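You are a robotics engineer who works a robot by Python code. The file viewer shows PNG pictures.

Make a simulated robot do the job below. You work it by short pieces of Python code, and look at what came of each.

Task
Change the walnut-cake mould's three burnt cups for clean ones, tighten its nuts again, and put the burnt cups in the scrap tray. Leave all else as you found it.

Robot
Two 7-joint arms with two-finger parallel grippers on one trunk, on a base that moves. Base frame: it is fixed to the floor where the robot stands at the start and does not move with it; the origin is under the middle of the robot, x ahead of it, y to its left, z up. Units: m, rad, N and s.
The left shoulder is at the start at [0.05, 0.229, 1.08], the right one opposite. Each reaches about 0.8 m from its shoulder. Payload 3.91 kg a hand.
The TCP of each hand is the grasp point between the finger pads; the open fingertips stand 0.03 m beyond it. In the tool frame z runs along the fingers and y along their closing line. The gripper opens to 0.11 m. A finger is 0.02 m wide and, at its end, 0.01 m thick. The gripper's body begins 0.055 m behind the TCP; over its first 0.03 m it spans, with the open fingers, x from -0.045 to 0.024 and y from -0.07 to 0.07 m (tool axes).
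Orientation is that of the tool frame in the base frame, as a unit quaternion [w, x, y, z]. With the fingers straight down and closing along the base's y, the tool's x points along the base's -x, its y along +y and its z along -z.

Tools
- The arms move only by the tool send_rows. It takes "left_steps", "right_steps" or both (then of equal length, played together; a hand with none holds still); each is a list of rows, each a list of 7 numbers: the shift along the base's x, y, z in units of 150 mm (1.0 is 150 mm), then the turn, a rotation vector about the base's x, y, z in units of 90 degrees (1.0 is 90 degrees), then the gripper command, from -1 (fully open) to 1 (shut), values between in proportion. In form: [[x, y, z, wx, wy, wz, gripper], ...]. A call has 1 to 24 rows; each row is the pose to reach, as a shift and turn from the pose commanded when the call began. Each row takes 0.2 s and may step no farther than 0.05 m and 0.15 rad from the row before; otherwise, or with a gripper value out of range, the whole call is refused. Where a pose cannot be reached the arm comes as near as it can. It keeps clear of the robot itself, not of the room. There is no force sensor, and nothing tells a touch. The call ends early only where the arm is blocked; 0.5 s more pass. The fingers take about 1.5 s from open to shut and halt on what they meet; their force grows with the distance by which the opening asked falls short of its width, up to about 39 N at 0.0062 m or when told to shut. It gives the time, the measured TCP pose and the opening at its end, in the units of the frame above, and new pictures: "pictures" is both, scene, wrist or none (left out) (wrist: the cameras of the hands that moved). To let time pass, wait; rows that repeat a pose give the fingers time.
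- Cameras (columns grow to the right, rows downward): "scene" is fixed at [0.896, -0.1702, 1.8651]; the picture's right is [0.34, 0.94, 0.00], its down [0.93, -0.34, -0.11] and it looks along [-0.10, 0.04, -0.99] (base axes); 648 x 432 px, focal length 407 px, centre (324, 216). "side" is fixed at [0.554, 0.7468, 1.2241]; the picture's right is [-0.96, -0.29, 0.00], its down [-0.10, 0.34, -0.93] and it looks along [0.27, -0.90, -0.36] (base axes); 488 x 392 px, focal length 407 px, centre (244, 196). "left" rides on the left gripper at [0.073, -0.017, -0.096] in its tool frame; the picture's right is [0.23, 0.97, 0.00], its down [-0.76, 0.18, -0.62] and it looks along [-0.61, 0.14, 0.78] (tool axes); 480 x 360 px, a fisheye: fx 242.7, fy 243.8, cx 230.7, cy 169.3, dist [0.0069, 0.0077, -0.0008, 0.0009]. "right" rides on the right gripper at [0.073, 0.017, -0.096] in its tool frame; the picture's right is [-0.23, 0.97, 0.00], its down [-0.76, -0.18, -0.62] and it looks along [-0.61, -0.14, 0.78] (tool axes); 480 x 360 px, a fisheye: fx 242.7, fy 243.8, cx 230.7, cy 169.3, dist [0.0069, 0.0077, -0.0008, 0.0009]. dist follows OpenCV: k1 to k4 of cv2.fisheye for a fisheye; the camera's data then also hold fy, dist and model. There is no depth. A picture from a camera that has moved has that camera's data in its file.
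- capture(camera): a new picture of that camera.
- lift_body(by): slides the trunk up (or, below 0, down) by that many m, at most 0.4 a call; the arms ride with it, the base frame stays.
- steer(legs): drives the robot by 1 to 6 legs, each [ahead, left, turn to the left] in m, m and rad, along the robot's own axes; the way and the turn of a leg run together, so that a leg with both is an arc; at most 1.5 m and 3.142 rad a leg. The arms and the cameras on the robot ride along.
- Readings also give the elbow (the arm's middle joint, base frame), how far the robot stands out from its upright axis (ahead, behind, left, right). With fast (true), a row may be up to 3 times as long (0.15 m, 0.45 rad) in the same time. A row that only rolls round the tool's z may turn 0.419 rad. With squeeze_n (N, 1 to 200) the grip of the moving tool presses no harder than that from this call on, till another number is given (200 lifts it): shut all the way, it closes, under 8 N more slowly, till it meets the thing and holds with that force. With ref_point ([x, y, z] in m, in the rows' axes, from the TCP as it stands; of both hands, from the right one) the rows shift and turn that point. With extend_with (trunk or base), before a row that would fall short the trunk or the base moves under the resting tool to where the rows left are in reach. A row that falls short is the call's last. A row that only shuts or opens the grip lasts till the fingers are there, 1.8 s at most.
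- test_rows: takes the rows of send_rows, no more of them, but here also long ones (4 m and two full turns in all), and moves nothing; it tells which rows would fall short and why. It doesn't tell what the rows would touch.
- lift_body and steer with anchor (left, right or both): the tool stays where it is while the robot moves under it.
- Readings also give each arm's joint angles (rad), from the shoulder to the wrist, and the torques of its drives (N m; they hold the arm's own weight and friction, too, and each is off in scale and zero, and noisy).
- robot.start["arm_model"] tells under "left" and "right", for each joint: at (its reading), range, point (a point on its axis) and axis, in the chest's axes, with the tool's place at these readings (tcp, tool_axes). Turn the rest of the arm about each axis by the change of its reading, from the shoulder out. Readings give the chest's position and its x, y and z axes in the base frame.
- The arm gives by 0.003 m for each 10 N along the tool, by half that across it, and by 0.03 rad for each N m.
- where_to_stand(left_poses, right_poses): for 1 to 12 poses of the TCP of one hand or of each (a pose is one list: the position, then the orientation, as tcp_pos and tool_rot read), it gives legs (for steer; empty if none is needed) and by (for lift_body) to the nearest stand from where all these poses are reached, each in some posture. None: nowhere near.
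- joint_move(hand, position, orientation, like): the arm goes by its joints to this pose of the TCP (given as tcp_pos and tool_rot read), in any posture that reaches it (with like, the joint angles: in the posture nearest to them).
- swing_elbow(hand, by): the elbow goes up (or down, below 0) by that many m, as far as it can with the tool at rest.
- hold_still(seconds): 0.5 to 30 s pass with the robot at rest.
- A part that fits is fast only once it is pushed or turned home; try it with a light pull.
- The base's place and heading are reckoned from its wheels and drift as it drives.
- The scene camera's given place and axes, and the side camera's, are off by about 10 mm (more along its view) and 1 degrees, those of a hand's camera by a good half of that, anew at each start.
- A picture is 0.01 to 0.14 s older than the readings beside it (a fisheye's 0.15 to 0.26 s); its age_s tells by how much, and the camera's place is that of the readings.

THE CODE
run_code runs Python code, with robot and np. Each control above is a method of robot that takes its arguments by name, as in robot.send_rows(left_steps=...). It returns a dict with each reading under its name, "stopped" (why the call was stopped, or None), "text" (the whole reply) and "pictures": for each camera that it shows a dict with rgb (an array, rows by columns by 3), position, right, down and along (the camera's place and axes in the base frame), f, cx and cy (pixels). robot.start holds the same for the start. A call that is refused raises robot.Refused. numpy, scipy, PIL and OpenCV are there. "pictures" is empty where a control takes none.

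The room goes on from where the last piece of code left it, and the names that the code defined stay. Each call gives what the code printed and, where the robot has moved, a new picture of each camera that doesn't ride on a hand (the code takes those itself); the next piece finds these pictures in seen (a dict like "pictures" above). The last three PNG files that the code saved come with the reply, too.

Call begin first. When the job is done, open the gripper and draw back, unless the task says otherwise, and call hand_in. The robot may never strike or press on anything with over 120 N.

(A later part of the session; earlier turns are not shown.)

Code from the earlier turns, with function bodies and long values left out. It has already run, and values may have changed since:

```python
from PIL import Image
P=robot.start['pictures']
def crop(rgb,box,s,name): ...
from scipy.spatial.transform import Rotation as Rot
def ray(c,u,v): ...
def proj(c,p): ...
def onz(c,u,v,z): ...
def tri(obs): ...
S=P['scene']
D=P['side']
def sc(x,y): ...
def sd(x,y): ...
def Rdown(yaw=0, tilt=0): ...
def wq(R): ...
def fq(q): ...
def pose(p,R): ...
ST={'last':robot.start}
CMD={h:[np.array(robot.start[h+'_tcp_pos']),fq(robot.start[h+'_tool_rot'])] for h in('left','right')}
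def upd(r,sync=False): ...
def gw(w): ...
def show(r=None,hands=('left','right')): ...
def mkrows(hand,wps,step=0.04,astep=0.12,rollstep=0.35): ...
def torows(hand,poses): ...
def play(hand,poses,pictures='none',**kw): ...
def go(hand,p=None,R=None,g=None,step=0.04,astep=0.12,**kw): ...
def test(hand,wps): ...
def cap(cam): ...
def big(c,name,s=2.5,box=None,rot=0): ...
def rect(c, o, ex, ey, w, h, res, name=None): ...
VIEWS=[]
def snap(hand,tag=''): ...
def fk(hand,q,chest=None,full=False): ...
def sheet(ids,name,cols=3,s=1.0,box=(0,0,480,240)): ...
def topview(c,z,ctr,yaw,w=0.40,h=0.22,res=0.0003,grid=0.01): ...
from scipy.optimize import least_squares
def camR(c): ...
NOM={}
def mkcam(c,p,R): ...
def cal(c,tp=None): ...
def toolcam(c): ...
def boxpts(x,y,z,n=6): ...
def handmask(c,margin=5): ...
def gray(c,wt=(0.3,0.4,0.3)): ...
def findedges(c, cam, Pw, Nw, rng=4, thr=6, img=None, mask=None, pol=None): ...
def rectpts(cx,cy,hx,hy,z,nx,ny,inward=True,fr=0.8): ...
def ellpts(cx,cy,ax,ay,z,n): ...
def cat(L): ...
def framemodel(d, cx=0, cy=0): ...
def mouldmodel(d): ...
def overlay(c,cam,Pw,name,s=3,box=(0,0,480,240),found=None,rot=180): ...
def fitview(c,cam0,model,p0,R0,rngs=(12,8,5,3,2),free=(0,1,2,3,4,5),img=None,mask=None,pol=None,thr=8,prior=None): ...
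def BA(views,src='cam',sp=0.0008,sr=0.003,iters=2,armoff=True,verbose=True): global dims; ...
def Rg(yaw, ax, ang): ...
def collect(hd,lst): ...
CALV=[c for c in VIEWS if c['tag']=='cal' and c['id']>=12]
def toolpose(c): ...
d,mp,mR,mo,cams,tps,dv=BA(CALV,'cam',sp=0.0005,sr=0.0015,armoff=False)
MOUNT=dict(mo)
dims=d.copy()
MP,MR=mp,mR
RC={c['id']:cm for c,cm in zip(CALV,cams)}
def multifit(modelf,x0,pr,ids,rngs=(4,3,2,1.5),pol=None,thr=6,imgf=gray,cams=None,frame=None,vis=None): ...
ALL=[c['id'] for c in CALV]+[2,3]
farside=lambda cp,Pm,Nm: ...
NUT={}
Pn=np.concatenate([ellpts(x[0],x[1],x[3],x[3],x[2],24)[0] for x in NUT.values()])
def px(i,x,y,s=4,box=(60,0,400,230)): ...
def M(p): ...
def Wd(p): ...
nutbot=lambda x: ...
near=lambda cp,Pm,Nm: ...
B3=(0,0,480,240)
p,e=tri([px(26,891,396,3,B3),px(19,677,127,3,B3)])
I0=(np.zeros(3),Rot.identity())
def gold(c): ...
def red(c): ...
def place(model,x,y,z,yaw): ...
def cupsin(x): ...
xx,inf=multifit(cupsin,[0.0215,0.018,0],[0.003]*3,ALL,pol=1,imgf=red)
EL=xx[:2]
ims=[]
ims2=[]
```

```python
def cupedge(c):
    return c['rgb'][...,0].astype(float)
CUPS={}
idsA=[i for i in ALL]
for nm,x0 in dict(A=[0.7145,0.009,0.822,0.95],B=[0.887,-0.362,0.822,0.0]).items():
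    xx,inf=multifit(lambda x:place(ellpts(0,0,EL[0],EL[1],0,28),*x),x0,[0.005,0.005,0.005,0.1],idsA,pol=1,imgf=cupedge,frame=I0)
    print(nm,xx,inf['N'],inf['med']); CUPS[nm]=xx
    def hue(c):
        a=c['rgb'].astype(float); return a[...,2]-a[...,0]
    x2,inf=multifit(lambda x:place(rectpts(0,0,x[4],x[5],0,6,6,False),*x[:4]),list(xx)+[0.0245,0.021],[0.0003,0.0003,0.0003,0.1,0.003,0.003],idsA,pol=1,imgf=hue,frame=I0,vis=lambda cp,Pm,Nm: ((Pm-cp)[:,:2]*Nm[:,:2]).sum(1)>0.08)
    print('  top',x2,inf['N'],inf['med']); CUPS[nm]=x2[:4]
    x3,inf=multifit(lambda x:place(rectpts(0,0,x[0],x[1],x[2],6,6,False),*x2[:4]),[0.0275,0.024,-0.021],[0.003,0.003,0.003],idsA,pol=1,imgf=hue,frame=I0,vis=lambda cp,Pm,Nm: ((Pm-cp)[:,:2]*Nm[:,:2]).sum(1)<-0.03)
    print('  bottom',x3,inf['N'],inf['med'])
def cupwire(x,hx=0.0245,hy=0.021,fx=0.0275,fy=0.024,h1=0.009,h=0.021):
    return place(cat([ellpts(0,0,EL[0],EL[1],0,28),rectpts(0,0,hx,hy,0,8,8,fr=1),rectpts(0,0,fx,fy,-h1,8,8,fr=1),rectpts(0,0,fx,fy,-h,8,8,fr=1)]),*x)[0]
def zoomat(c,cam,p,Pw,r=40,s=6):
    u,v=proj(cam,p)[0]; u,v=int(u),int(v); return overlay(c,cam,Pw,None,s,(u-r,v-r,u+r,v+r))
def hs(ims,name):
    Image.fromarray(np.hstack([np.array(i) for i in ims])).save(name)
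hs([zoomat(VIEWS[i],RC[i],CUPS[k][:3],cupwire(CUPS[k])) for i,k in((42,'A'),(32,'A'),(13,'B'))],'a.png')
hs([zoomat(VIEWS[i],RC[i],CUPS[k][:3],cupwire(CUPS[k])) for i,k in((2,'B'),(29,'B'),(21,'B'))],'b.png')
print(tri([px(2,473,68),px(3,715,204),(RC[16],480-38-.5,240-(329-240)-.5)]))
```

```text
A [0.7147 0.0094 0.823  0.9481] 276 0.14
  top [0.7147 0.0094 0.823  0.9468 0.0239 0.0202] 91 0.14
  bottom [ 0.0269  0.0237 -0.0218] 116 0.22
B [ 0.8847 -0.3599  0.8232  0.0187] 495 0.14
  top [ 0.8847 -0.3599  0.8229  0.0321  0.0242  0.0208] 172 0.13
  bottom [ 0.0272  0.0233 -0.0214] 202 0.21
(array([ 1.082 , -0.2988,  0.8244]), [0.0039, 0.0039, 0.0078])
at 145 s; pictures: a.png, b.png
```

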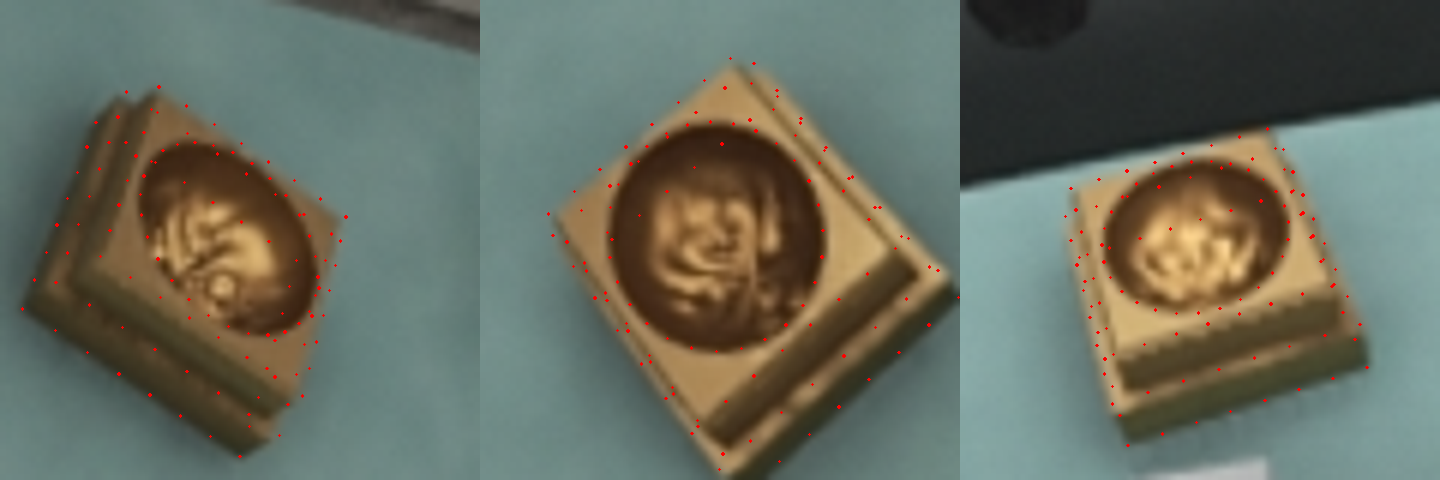

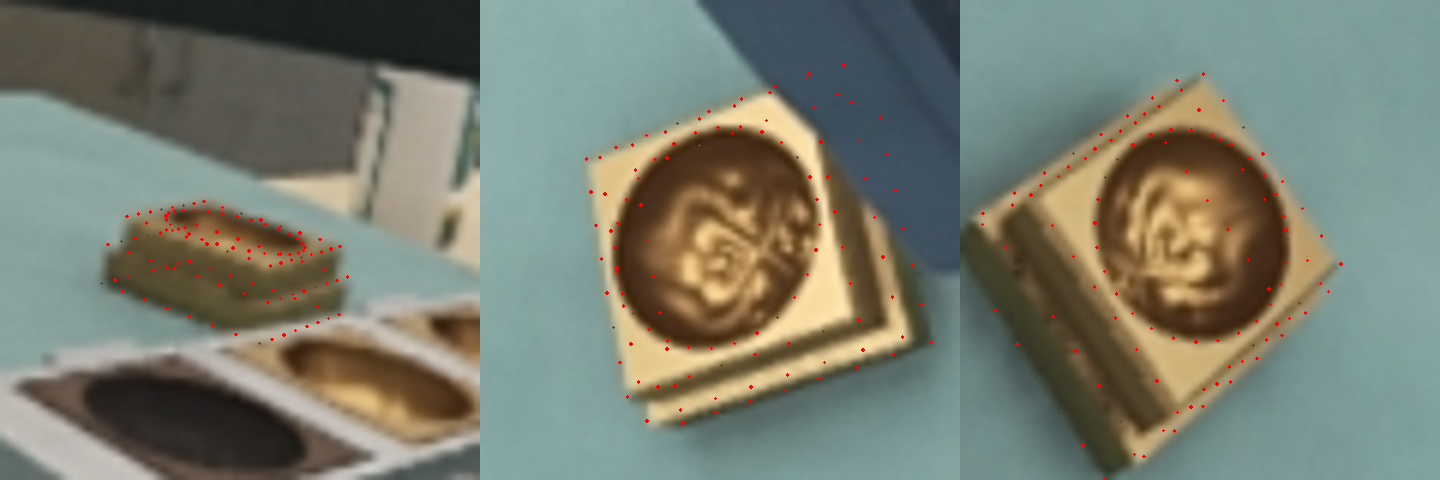

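```python
go('left',[0.68,0.02,0.98],Rdown(1.4)); go('left',[0.66,-0.02,0.98],Rdown(2.98)); upd(robot.hold_still(seconds=0.5)); c1=snap('left')
go('left',[0.66,0.14,0.98],Rdown(3.6)); upd(robot.hold_still(seconds=0.5)); c2=snap('left')
go('left',[0.70,0.12,1.02],Rdown(1.7));go('left',[0.70,0.12,1.02],Rdown(-0.14))
overlay(c1,cal(c1),[[0,0,0]],'a.png',3);overlay(c2,cal(c2),[[0,0,0]],'b.png',3)
print(ST['last']['text'])
```

```text
clock: 161.0
left_tcp_pos: [0.6986, 0.12, 1.0207]
left_tool_rot: [0.0, 0.073, 0.997, -0.001]
left_width: 0.1101
left_joint angles: [1.84, 0.88, -1.454, 1.922, -1.29, 1.81, -2.037]
left_joint torques: [11.09, -0.95, 7.02, -2.12, -0.13, 0.12, -0.15]
left_elbow: [0.5896, 0.3906, 1.1321]
right_tcp_pos: [0.5805, -0.5503, 1.0204]
right_tool_rot: [0.001, 0.072, 0.997, 0.0]
right_width: 0.1101
right_joint angles: [1.99, 1.381, -1.623, 1.639, -1.463, 1.923, -2.882]
right_joint torques: [6.25, -5.4, 6.84, -1.19, -0.06, -0.04, -0.02]
right_elbow: [0.3008, -0.5638, 1.1039]
left joints allow a turn about the tool's z of: [0.873, -5.411]
trunk travel left (down, up): [-0.295, 0.208]
robot x, y, heading: [0.2655, -0.0209, -0.166]
stands out: [0.453, 0.295, 0.518, 0.584]
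chest position: [0.2644, -0.0203, 1.0742]
chest axes: [[0.987, -0.1606, 0.0], [0.1606, 0.987, 0.0], [0.0, 0.0, 1.0]]
at 161 s; pictures: scene, side, a.png, b.png
```

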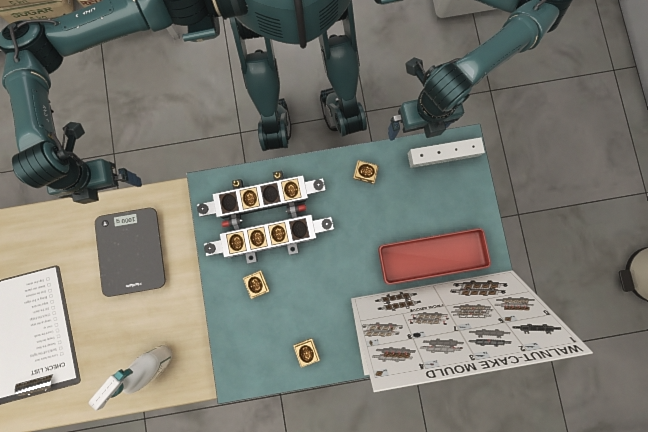

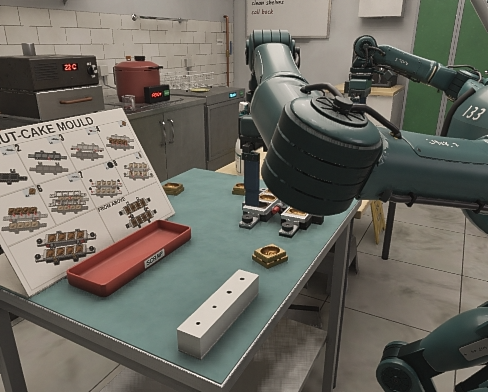

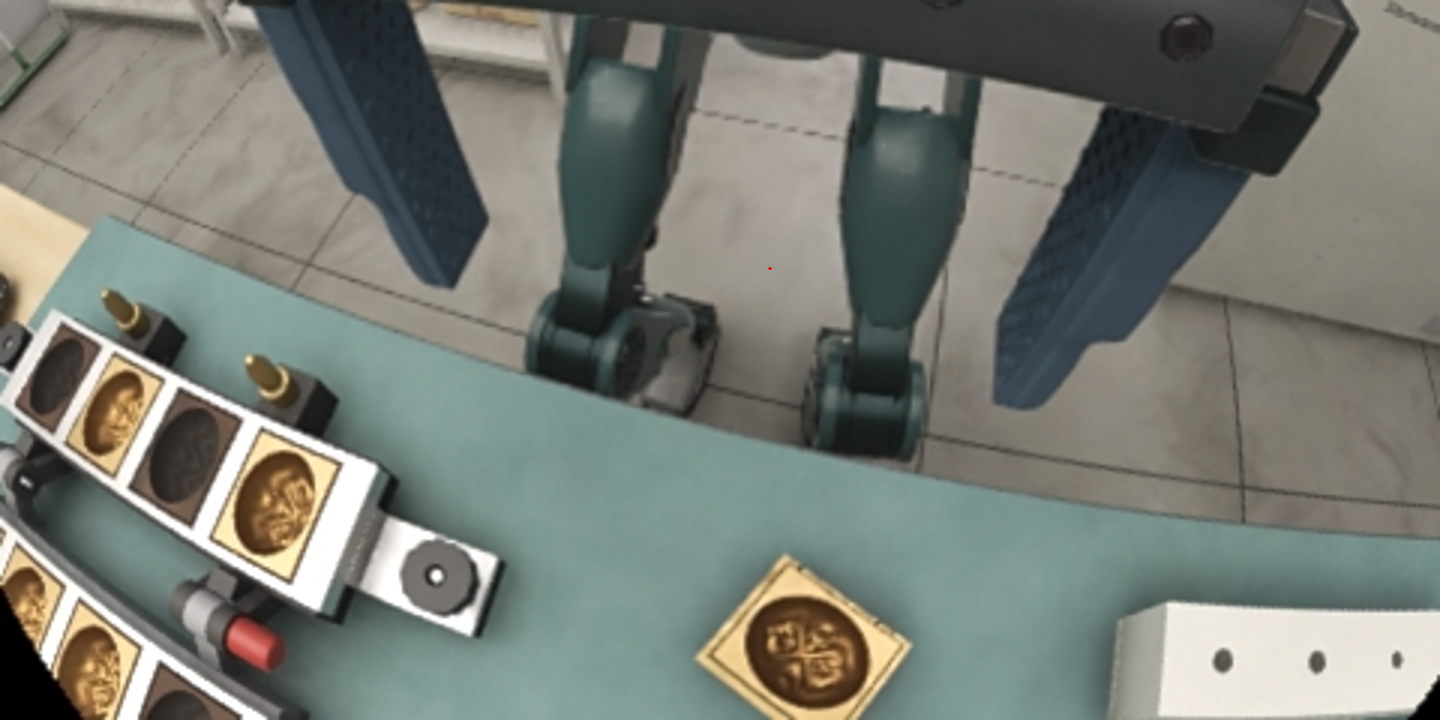

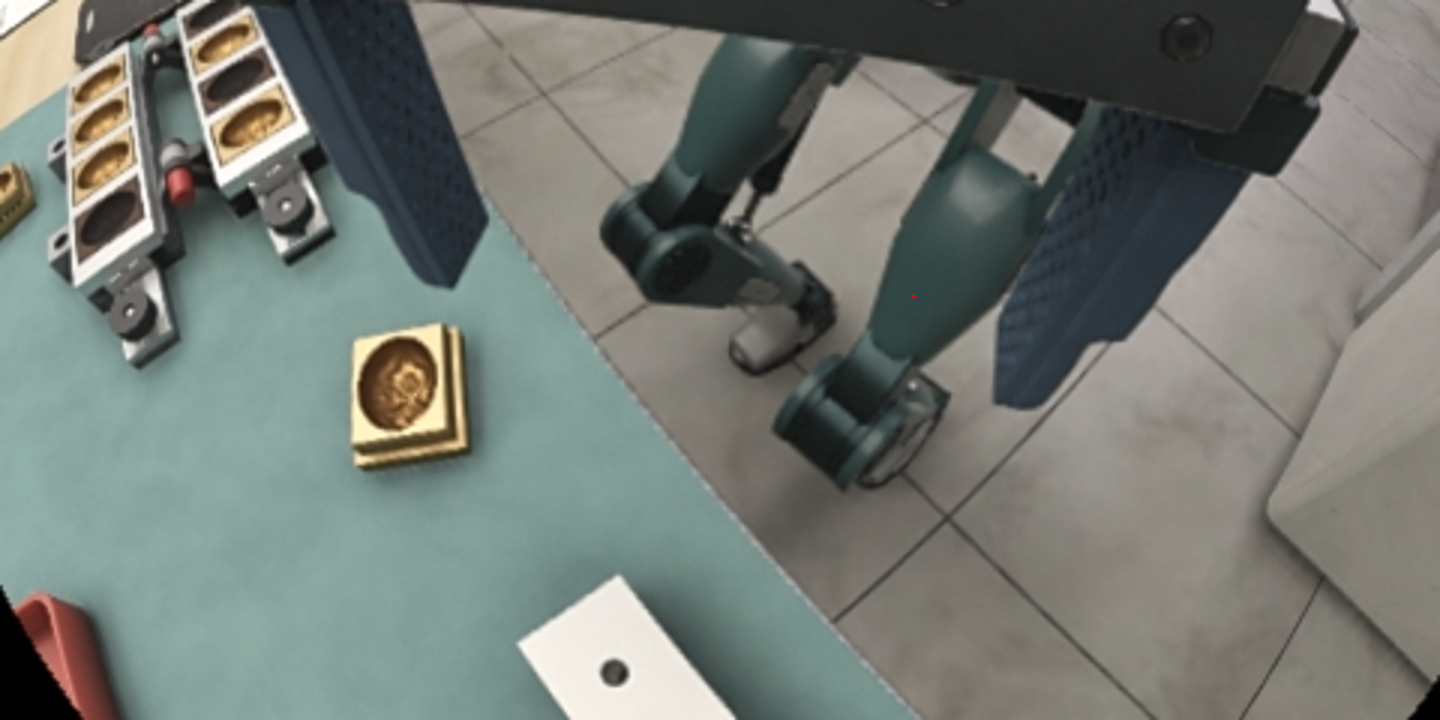

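```python
def pc(c,x,y,s=3,box=B3): return (cal(c),box[2]-x/s-0.5,box[3]-y/s-0.5)
def rob(p):
    L=ST['last']; return np.array(L['chest axes'])@(np.array(p)-np.array([L['chest position'][0],L['chest position'][1],0]))
for nm,o in dict(rknee=[pc(c1,575,360),pc(c2,628,235),(S,274,140)],lknee=[pc(c1,868,420),pc(c2,815,430),(S,352,127),(D,392,358)]).items():
    p,e=tri(o); print(nm,p,rob(p),e)
for z in(0.75,0.85,0.95,1.05): print(z,rob(onz(S,304,43,z)))
# shelf from the start picture of the left hand
cl=dict(P['left']); cl['hand']='left'; cl['tcp']=np.array(robot.start['left_tcp_pos']); cl['rot']=np.array(robot.start['left_tool_rot'])
cr=dict(P['right']); cr['hand']='right'; cr['tcp']=np.array(robot.start['right_tcp_pos']); cr['rot']=np.array(robot.start['right_tool_rot'])
p,e=tri([(cal(cl),208/2,90/2),(cal(cr),498/2,153/2)]); print('shelf',p,rob(p),e)
p,e=tri([(cal(cl),562/2,222/2),(cal(cr),822/2,176/2)]); print('shelf',p,rob(p),e)
for u in((187,173),(480,125)): print('edge',rob(onz(S,*u,0.801)))
```

```text
rknee [ 0.4389 -0.1889  0.4673] [ 0.1993 -0.1384  0.4673] [0.0049, 0.0022, 0.0045]
lknee [0.5148 0.0721 0.6108] [0.2323 0.1314 0.6108] [0.0235, 0.0446, 0.0231, 0.0674]
0.75 [0.0264 0.013  0.75  ]
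0.85 [0.0821 0.0077 0.85  ]
0.95 [0.1378 0.0024 0.95  ]
1.05 [ 0.1935 -0.003   1.05  ]
shelf [ 0.6037 -0.3927  0.3136] [ 0.3947 -0.3131  0.3136] [0.0032, 0.0032]
shelf [0.7313 0.2845 0.3333] [0.4119 0.3758 0.3333] [0.0009, 0.0009]
edge [ 0.3545 -0.3613  0.801 ]
edge [0.372  0.4333 0.801 ]
at 161 s; pictures: none, as the robot has not moved
```

```python
def onplane(cam,u,v,ax,val):
    o,d=ray(cam,u,v); return o+d*(val-o[ax])/d[ax]
tl=toolcam(VIEWS[0]); tr=toolcam(VIEWS[1])
for x,y in[(828,635),(865,640),(905,590),(940,580),(1040,445),(378,540),(355,535),(310,465),(285,455),(210,305)]:
    print('L',x,y,onplane(tl,480-x/2.5-.5,360-y/2.5-.5,0,0.01)*1000)
for x,y in[(830,570),(408,483)]: print('L back',onplane(tl,480-x/2.5-.5,360-y/2.5-.5,2,0.03)*1000)
def fingerwire(w):
    L=[]
    for s in(1,-1):
        for x in(-0.01,0.01):
            for z in np.linspace(-0.05,0.03,17): L.append([x,s*w/2,z])
        for x in np.linspace(-0.01,0.01,6): L.append([x,s*w/2,0.03])
        for y in np.linspace(0,0.01,4): L.append([0.01,s*(w/2+y),0.03])
    return np.array(L)
overlay(VIEWS[0],tl,fingerwire(0.11),'a.png',4,(60,60,420,260)); overlay(VIEWS[1],tr,fingerwire(0.11),'b.png',4,(60,60,420,260))
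ims=[zoomat(VIEWS[i],RC[i],Wd([0,0.08,0]),Wd([[0,0.08,0],[-0.02,0.08,0],[0.02,0.08,0]]),45,5) for i in(42,40,38)]
ims2=[zoomat(VIEWS[i],RC[i],Wd([0,-0.08,0]),Wd([[0,-0.08,0],[-0.02,-0.08,0],[0.02,-0.08,0]]),45,5) for i in(17,19,13)]
Image.fromarray(np.vstack([np.hstack([np.array(i) for i in ims]),np.hstack([np.array(i) for i in ims2])])).save('c.png')
```

```text
L 828 635 [ 10.     -55.2288  27.7652]
L 865 640 [ 10.     -64.1094  27.3797]
L 905 590 [ 10.     -63.9991   3.6399]
L 940 580 [ 10.     -69.1898  -1.8329]
L 1040 445 [ 10.     -68.8066 -40.1968]
L 378 540 [10.     54.7802 27.6402]
L 355 535 [10.     62.0848 28.232 ]
L 310 465 [10.     63.7189  0.8849]
L 285 455 [10.     70.4316 -0.8294]
L 210 305 [ 10.      69.2209 -42.7541]
L back [ -8.711  -55.5944  30.    ]
L back [-10.0772  56.137   30.    ]
at 161 s; pictures: a.png, b.png, c.png
```

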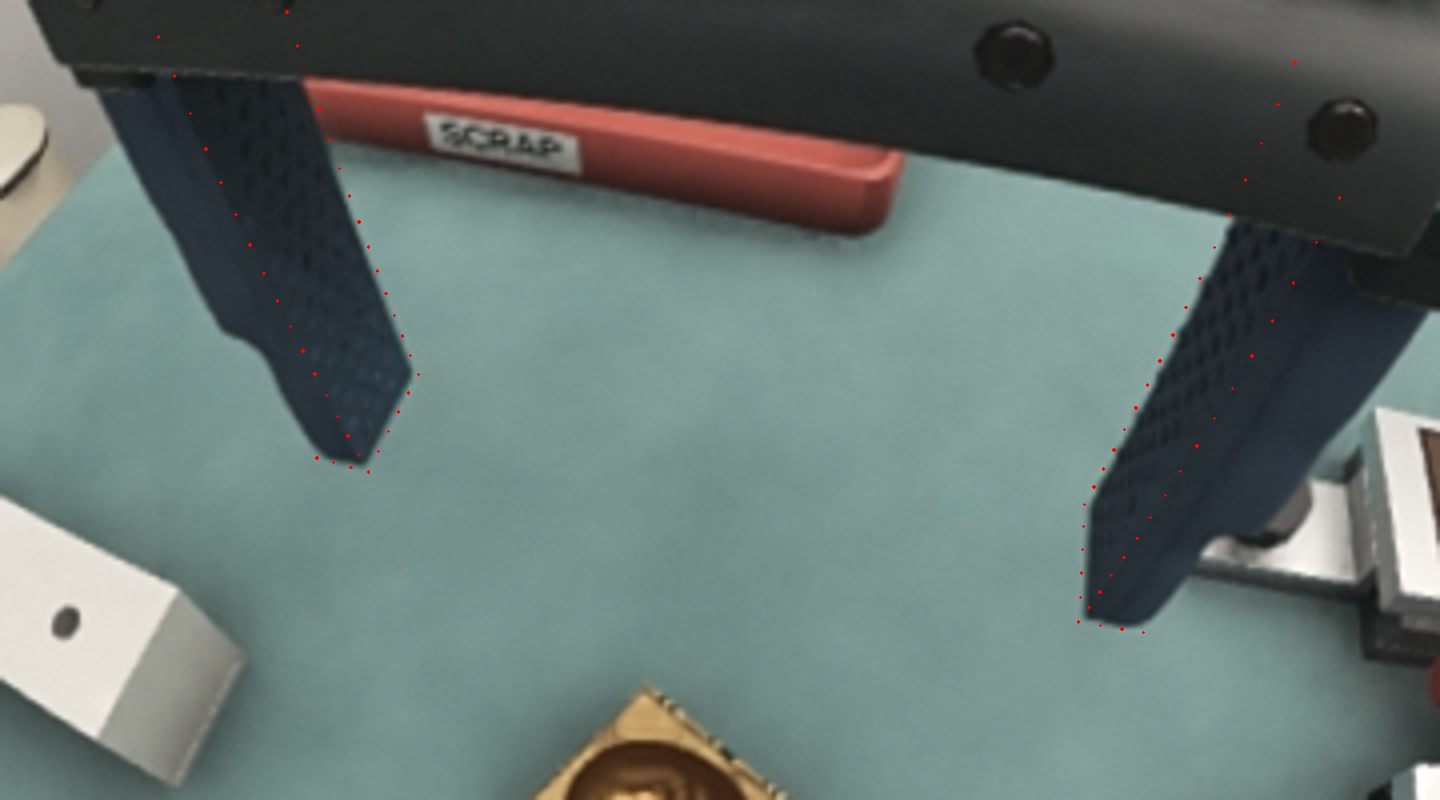

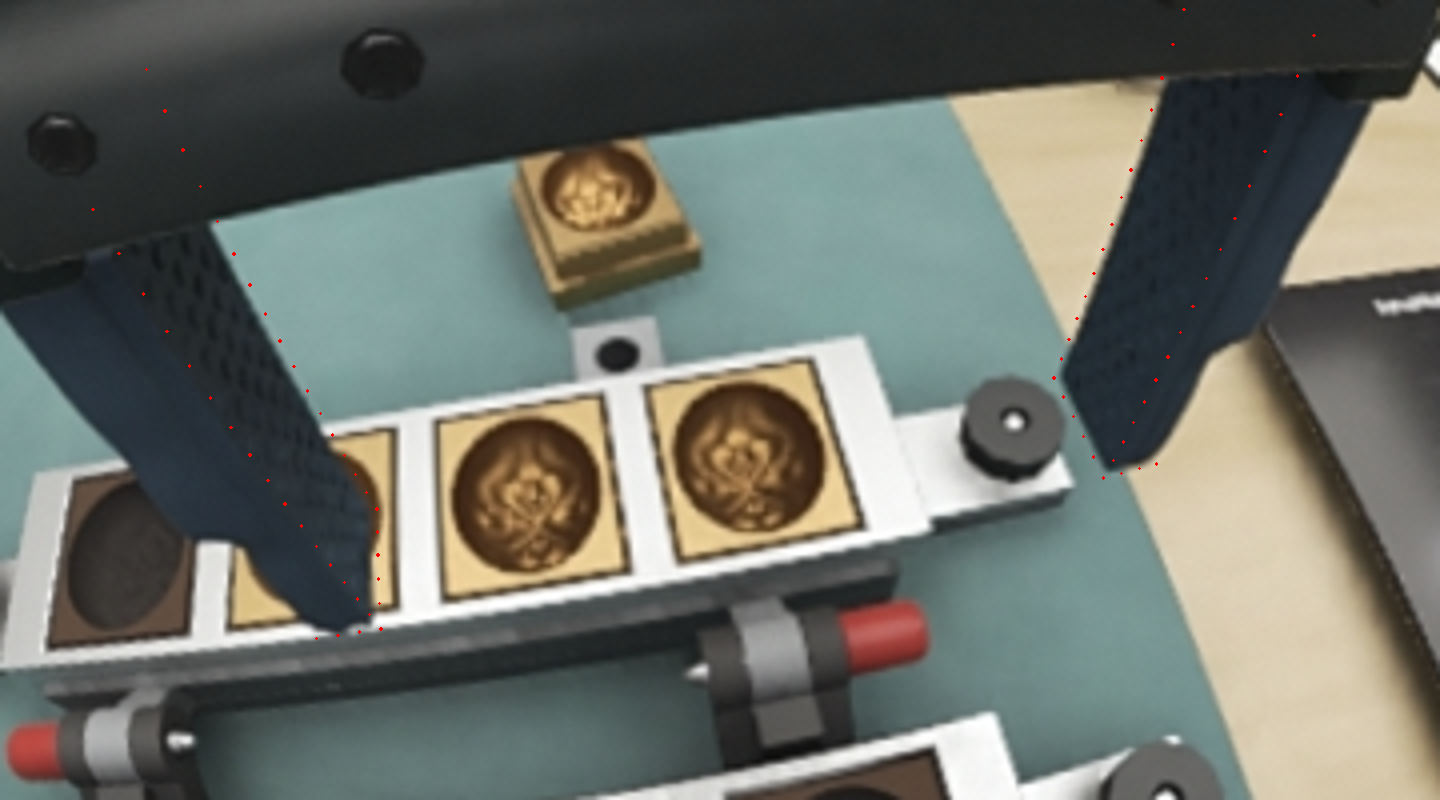

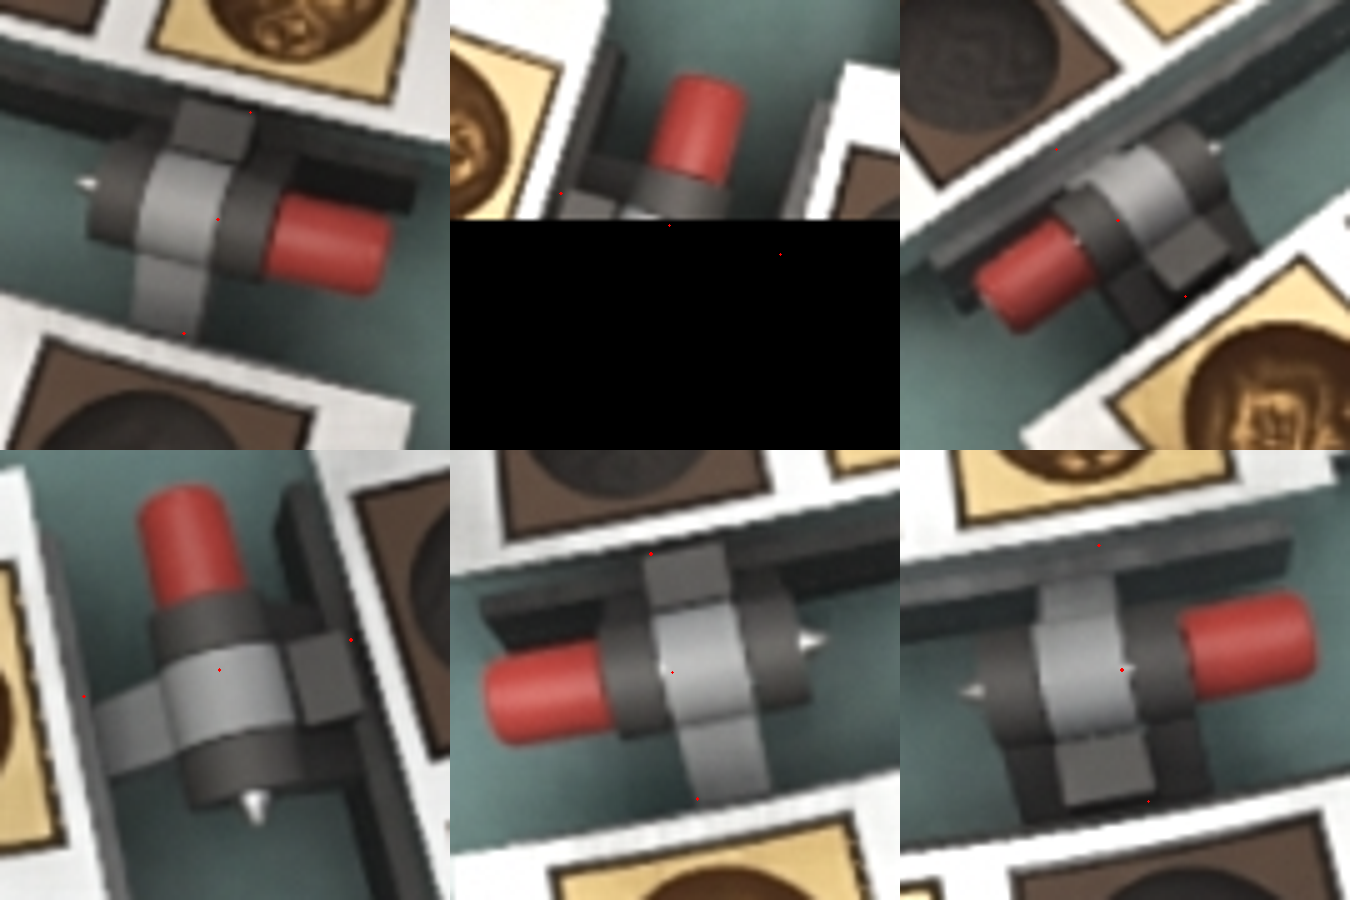

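```python
def zp(i,p,x,y,r=45,s=5,cam=None):
    cam=cam or RC[i]; u,v=proj(cam,p)[0]; u,v=int(u),int(v); return (cam,u+r-x/s-.5,v+r-y/s-.5)
q=Wd([0,-0.08,0])
for nm,o in dict(a=[(17,349,180),(19,195,110),(13,253,340)],b=[(17,362,262),(19,273,95),(13,168,355)],c=[(17,288,190),(19,205,162),(13,243,282)]).items():
    p,e=tri([zp(i,q,x,y) for i,x,y in o]); print(nm,M(p)*1000,e)
import pickle
def save():
    pickle.dump(dict(MOUNT=MOUNT,NOM=NOM,dims=dims,MP=MP,MR=MR),open('state.pkl','wb'))
save()
go('left',[0.62,0.14,1.02],Rdown(-0.14))
r=upd(robot.steer(legs=[[0.11,0,0]]),True); print(r['text'])
```

```text
a [-18.9731 -81.031    1.7872] [0.0007, 0.0005, 0.0002]
b [-18.603  -68.7197   0.9842] [0.0002, 0.0002, 0.0002]
c [-10.106  -81.3092   1.5868] [0.0007, 0.0007, 0.0]
clock: 163.0
left_tcp_pos: [0.7315, 0.121, 1.019]
left_tool_rot: [-0.001, 0.071, 0.997, -0.001]
left_width: 0.1101
left_joint angles: [1.892, 1.026, -1.415, 2.218, -1.168, 1.803, -1.868]
left_joint torques: [9.43, -0.89, 6.05, -2.45, 0.07, 0.11, -0.15]
left_elbow: [0.6628, 0.4046, 1.1318]
right_tcp_pos: [0.6916, -0.5683, 1.0191]
right_tool_rot: [-0.003, 0.072, 0.997, 0.0]
right_width: 0.1101
right_joint angles: [1.99, 1.379, -1.623, 1.639, -1.463, 1.925, -2.882]
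right_joint torques: [6.26, -5.17, 6.84, -1.4, -0.02, 0.08, -0.03]
right_elbow: [0.4118, -0.5801, 1.1036]
trunk travel left (down, up): [-0.294, 0.209]
robot x, y, heading: [0.3725, -0.0339, -0.162]
stands out: [0.445, 0.295, 0.545, 0.584]
chest position: [0.3757, -0.0374, 1.0726]
chest axes: [[0.987, -0.1607, -0.0028], [0.1607, 0.987, 0.0], [0.0027, -0.0004, 1.0]]
at 163 s; pictures: scene, side
```

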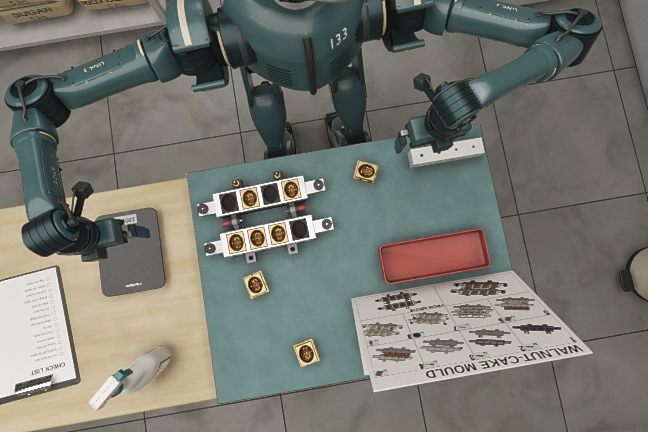

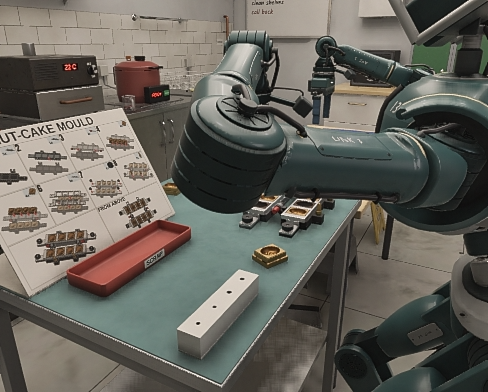

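```python
def look(hand,tag=''):
    upd(robot.hold_still(seconds=0.5)); return snap(hand,tag)
def locate(c,model=None,wide=False,p0=None,R0=None):
    model=model or mouldmodel(dims)
    p,R,inf=fitview(c,cal(c),model,MP if p0 is None else p0,MR if R0 is None else R0,rngs=(10,7,5,3,2) if wide else (4,3,2,1.5),prior=[0.01,0.01,0.003,0.004,0.004,0.02] if wide else [0.003]*2+[0.002]+[0.003]*2+[0.01])
    return p,R,inf
go('right',[0.74,-0.30,0.97],Rdown(-0.16)); c=look('right')
p,R,inf=locate(c,wide=True); print(p,R.as_rotvec(),inf['N'],inf['med'],'shift',p-MP)
dR=Rot.from_euler('z',R.as_rotvec()[2]-MR.as_rotvec()[2]); p[2]=MP[2]
for k in CUPS: CUPS[k]=np.append(dR.apply(CUPS[k][:3]-MP)+p,CUPS[k][3]+dR.as_rotvec()[2])
MP=p; MR=Rot.from_euler('z',R.as_rotvec()[2])
t=test('right',[([1.04,-0.30,0.90],Rdown(-0.1,0.5))])
if 'every' in t['text']:
    go('right',[1.04,-0.30,0.90],Rdown(-0.1,0.5)); c=look('right'); show(hands=['right'])
    Image.fromarray(topview(cal(c),0.823,[1.084,-0.298],0,0.16,0.16,0.0002)).save('a.png'); big(c,'b.png',2,rot=180)
```

```text
[ 0.7299 -0.278   0.8324] [-0.0006 -0.0021 -0.1607] 309 0.10263631971558312 shift [-0.0006  0.0003 -0.0005]
every row is in reach
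right [ 1.0381 -0.2981  0.9023] [ 0.25   0.049  0.967 -0.012] w 0.1101 q [1.607, 0.332, -1.688, 0.946, -1.772, 1.084, -2.51] tq [13.43, 0.74, 6.02, -1.01, -0.28, -0.38, 0.01]
stopped None clock 168.6
at 169 s; pictures: scene, side, a.png, b.png
```

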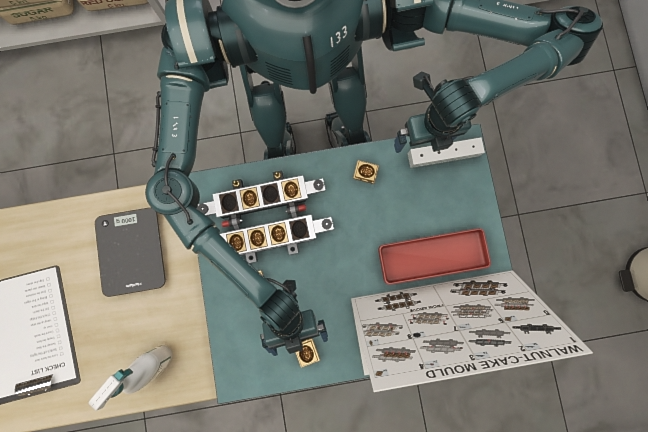

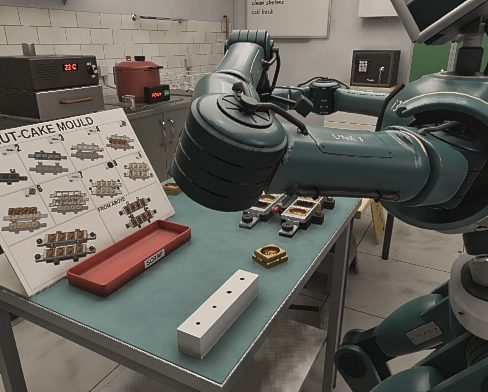

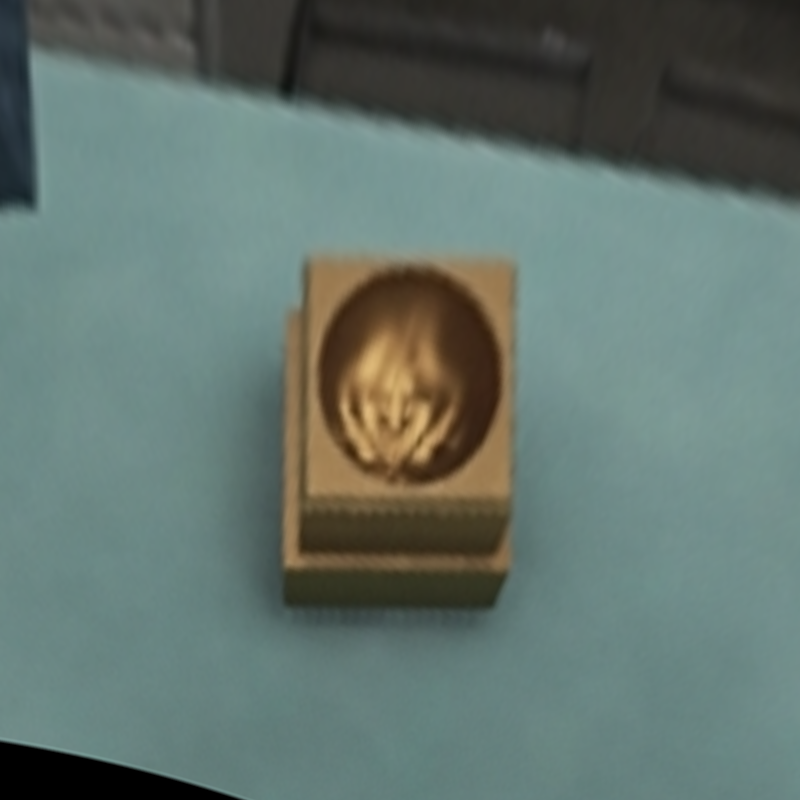

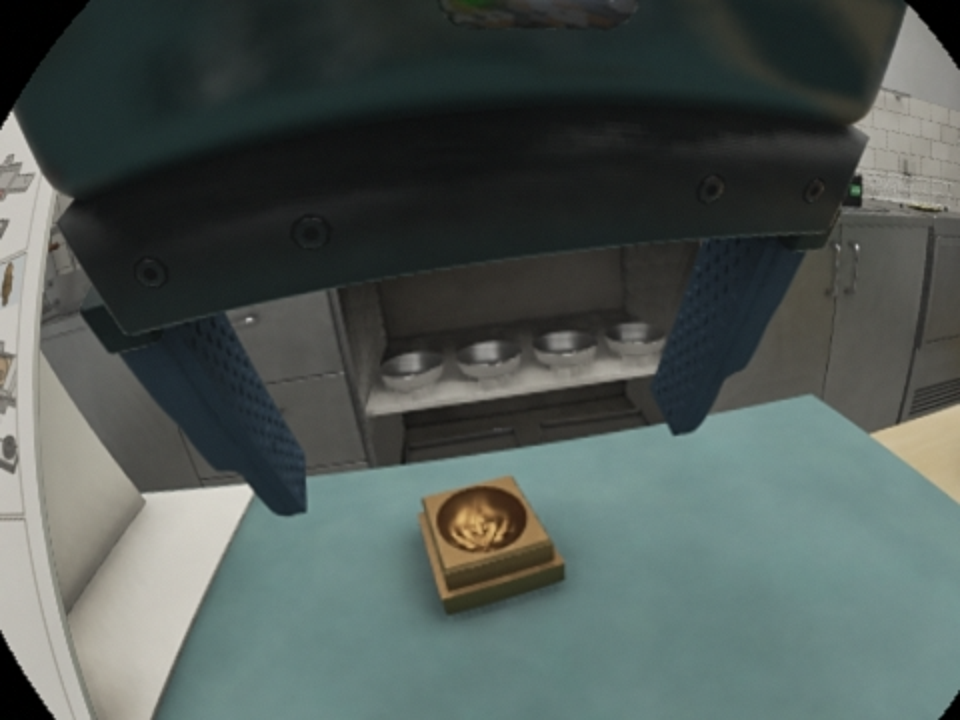

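```python
HX,HY,FX,FY,CH,H1=0.024,0.0205,0.027,0.0235,0.022,0.012
def hue(c):
    a=c['rgb'].astype(float); return a[...,2]-a[...,0]
def fitparts(c,cam,parts,p0,R0,free=(0,1,5),rngs=(8,5,3,2,1.5),prior=(0.01,0.01,0.003,0.02,0.02,0.3),mask=None):
    # parts: list of (model,img,pol,visfn,thr)
    mask=handmask(c,3) if mask is None else mask; free=list(free); pr=np.array(prior)[free]; y=np.zeros(len(free))
    def ps(y):
        x=np.zeros(6); x[free]=y; return p0+x[:3],Rot.from_rotvec(x[3:])*R0
    for rg in rngs:
        p,R=ps(y); PP=[];UV=[];NN=[]
        for (Pm,Tm,Nm),img,pol,vis,thr in parts:
            idx,uv,n=findedges(c,cam,(R.apply(Pm)+p,R.apply(Tm)),R.apply(Nm),rg,thr,img,mask,pol)
            if vis is not None:
                k=vis(R.inv().apply(cam['position']-p),Pm,Nm)[idx]; idx,uv,n=idx[k],uv[k],n[k]
            PP.append(Pm[idx]);UV.append(uv);NN.append(n)
        PP,UV,NN=map(np.concatenate,(PP,UV,NN))
        def f(y):
            p,R=ps(y); return np.concatenate([((proj(cam,R.apply(PP)+p)-UV)*NN).sum(1),y/pr])
        so=least_squares(f,y,loss='cauchy',f_scale=max(0.3,rg/5),x_scale=pr); y=so.x
    res=so.fun[:len(PP)]
    return ps(y)+(dict(N=len(PP),med=round(float(np.median(np.abs(res))),2),good=int((np.abs(res)<0.6).sum()),uv=UV),)
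back=lambda cp,Pm,Nm: ((Pm-cp)[:,:2]*Nm[:,:2]).sum(1)>0.03
front=lambda cp,Pm,Nm: ((Pm-cp)[:,:2]*Nm[:,:2]).sum(1)<-0.02
def cupparts(c,bottom=True):
    L=[(ellpts(0,0,EL[0],EL[1],0,40),red(c),1,None,6),(rectpts(0,0,HX,HY,0,10,10,False),hue(c),1,back,6)]
    if bottom: L.append((rectpts(0,0,FX,FY,-CH,10,10,False),hue(c),1,front,6))
    return L
def cupw(p,R): return R.apply(cupwire([0,0,0,0],HX,HY,FX,FY,H1,CH))+p
def Rz(a): return Rot.from_euler('z',a)
def yawof(R): 
    m=R.as_matrix(); return float(np.arctan2(m[1,0],m[0,0]))
ZT=0.801
def findcup(c,x):
    p,R,inf=fitparts(c,cal(c),cupparts(c),np.array([x[0],x[1],ZT+CH]),Rz(x[3]))
    return np.append(p,yawof(R)),inf
CUPS['C'],inf=findcup(c,[1.089,-0.300,0,0]); print(CUPS['C'],inf['N'],inf['med'])
x=CUPS['C']; RgC=Rdown(x[3],0.5)
def tcp_for(tip,R): return np.array(tip)-R.apply([0,0,0.03])
pC=tcp_for([x[0]+0.002,x[1],0.8175],RgC)
t=test('right',[(pC+[0,0,0.03],RgC),(pC,RgC)])
if 'every' in t['text']:
    go('right',pC+[0,0,0.025],RgC,gw(0.07)); c=look('right'); show(hands=['right'])
    x,inf=findcup(c,CUPS['C']); print(x,inf['N'],inf['med'])
    zoomat(c,cal(c),x[:3],cupw(x[:3],Rz(x[3])),100,4).save('a.png')
```

```text
[ 1.0885 -0.3001  0.823  -0.0118] 70 0.16
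every row is in reach
right [ 1.0732 -0.2993  0.869 ] [ 0.248  0.006  0.969 -0.001] w 0.0702 q [1.517, 0.15, -1.628, 0.541, -1.679, 1.005, -2.855] tq [14.29, 0.87, 4.03, -0.57, -0.18, -0.42, 0.05]
stopped None clock 169.9
[ 1.0878 -0.299   0.823  -0.0131] 70 0.16
at 170 s; pictures: scene, side, a.png
```

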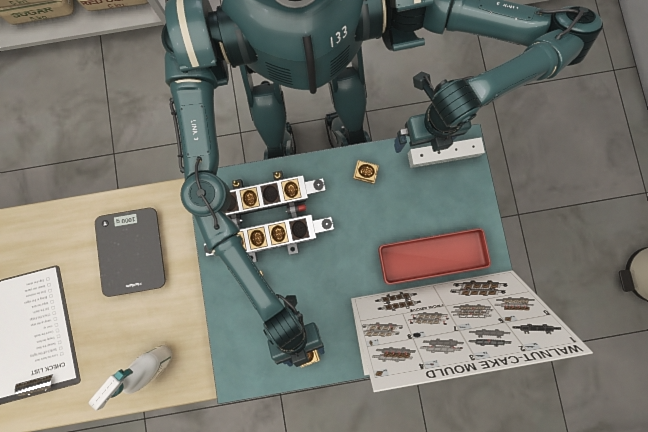

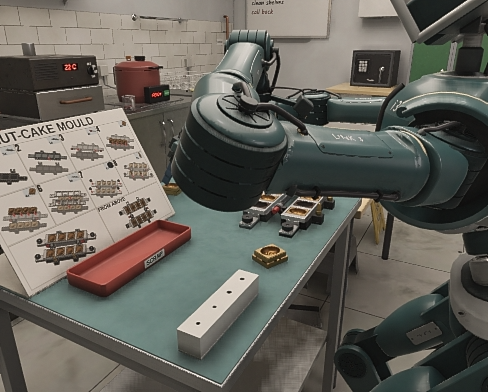

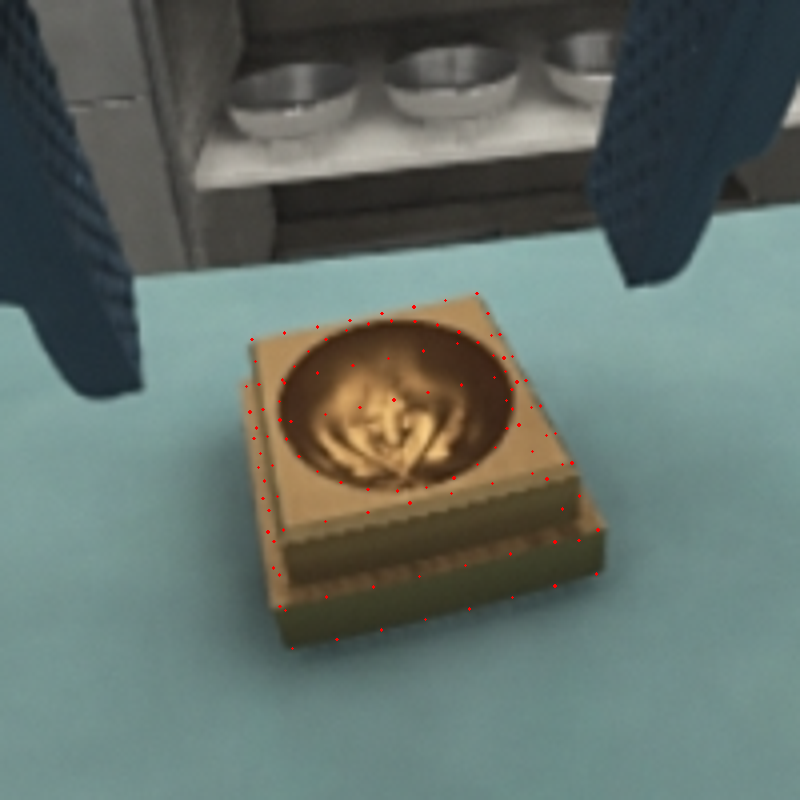

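```python
def grip(hand,g,n=None,extra=1):
    kw={} if n is None else dict(squeeze_n=n)
    r=play(hand,[(CMD[hand][0],CMD[hand][1],g)]*(1+extra),**kw); return r[hand+'_width']
pC=tcp_for([1.088+0.002,-0.2997,0.8178],RgC)
go('right',pC,RgC,step=0.01); show(hands=['right'])
print('w',grip('right',1,25)); tq0=ST['last']['right_joint torques']
go('right',pC+[0,0,0.012],step=0.006); go('right',pC+[-0.01,0,0.05],step=0.02); c=look('right'); show(hands=['right'])
def inhand(c,p0,R0,parts,**kw):
    return fitparts(c,toolcam(c),parts,p0,R0,**kw)
p0=RgC.inv().apply(np.array([1.088,-0.2997,0.823])-pC); R0=RgC.inv()*Rz(-0.012)
p,R,inf=inhand(c,p0,R0,cupparts(c),free=range(6),prior=(0.003,0.001,0.003,0.01,0.1,0.01)); print(p0,p,(R*R0.inv()).as_rotvec(),inf['N'],inf['med'])
zoomat(c,toolcam(c),p,cupw(p,R),100,4).save('a.png')
```

```text
right [ 1.0748 -0.2997  0.846 ] [ 0.248  0.006  0.969 -0.001] w 0.0702 q [1.478, 0.129, -1.632, 0.501, -1.682, 0.967, -2.869] tq [13.98, 0.77, 3.83, -0.5, -0.16, -0.41, 0.02]
stopped None clock 170.9
w 0.0428
right [ 1.0665 -0.3001  0.8947] [ 0.248  0.006  0.969 -0.001] w 0.0428 q [1.569, 0.215, -1.635, 0.672, -1.689, 1.052, -2.786] tq [14.23, -0.25, 5.07, -1.03, -0.22, -0.52, -0.03]
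stopped None clock 174.9
[-0.0007 -0.      0.0245] [-0.0006  0.0002  0.0263] [-0.0003  0.0008 -0.0011] 55 0.13
at 175 s; pictures: scene, side, a.png
```

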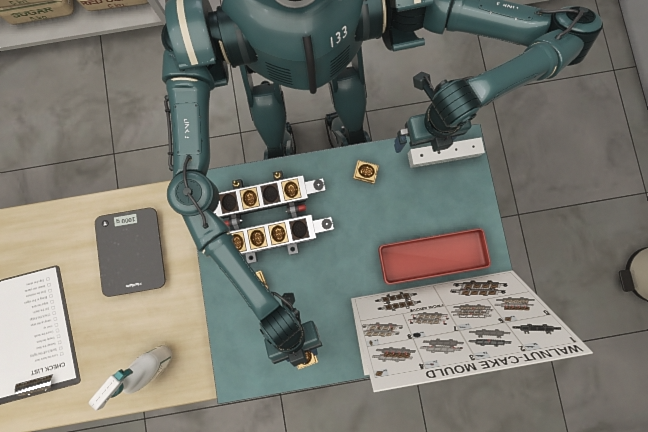

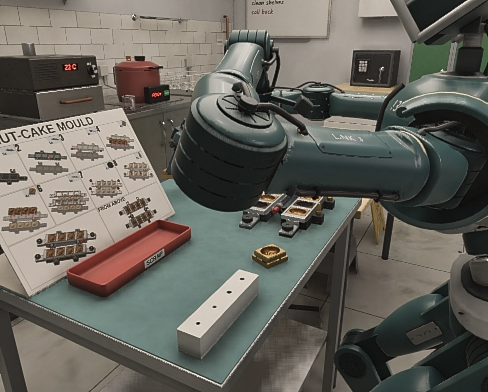

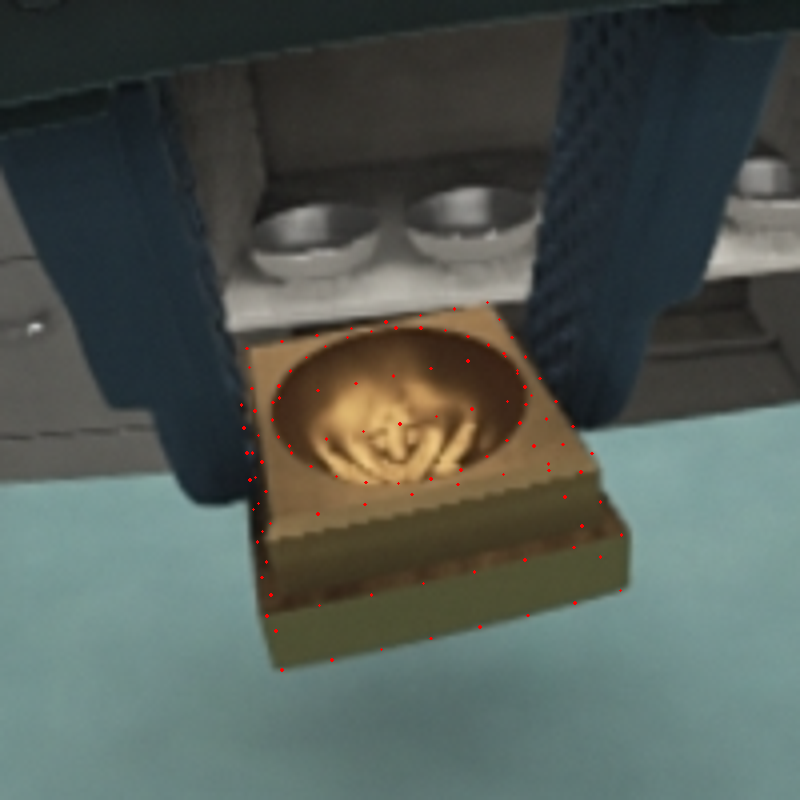

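```python
go('left',[0.78,0.33,1.05],Rdown(0.0))
HELD={'right':(p,R)}
def tcp_obj(hand,po,Ro):
    ph,Rh=HELD[hand]; Rt=Ro*Rh.inv(); return np.array(po)-Rt.apply(ph),Rt
def slot(x,y,z): 
    w=Wd([x/1000,y/1000,0]); w[2]=z; return w
MY=yawof(MR)
po=slot(45,305,ZT+CH); pt,Rt=tcp_obj('right',po,Rz(MY)); print(pt,wq(Rt))
t=test('right',[([0.92,-0.28,0.92],CMD['right'][1]),(pt+[0,0,0.07],Rt),(pt,Rt)])
if 'every' in t['text']:
    go('right',[0.92,-0.28,0.92]); go('right',pt+[0,0,0.07],Rt); go('right',pt+[0,0,0.008],step=0.02); c=look('right'); show(hands=['right'])
    p,R,inf=inhand(c,*HELD['right'],cupparts(c),free=range(6),prior=(0.003,0.001,0.003,0.01,0.1,0.01)); print(p,(R*HELD['right'][1].inv()).as_rotvec(),inf['N'],inf['med'])
    big(c,'a.png',2,rot=180)
```

```text
[0.8101 0.0179 0.8458] [0.24698323954523438, 0.07825783549753525, 0.9656501931842478, -0.019866931575036235]
every row is in reach
right [0.8093 0.0179 0.8571] [ 0.247  0.077  0.966 -0.019] w 0.0428 q [1.604, -0.134, -1.777, 1.597, -2.044, 1.457, -1.333] tq [10.05, 0.95, 7.38, -1.11, -0.54, 0.06, -0.02]
stopped None clock 181.8
[-0.0006  0.0002  0.0263] [ 0.0005 -0.0024 -0.0006] 55 0.12
at 182 s; pictures: scene, side, a.png
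```

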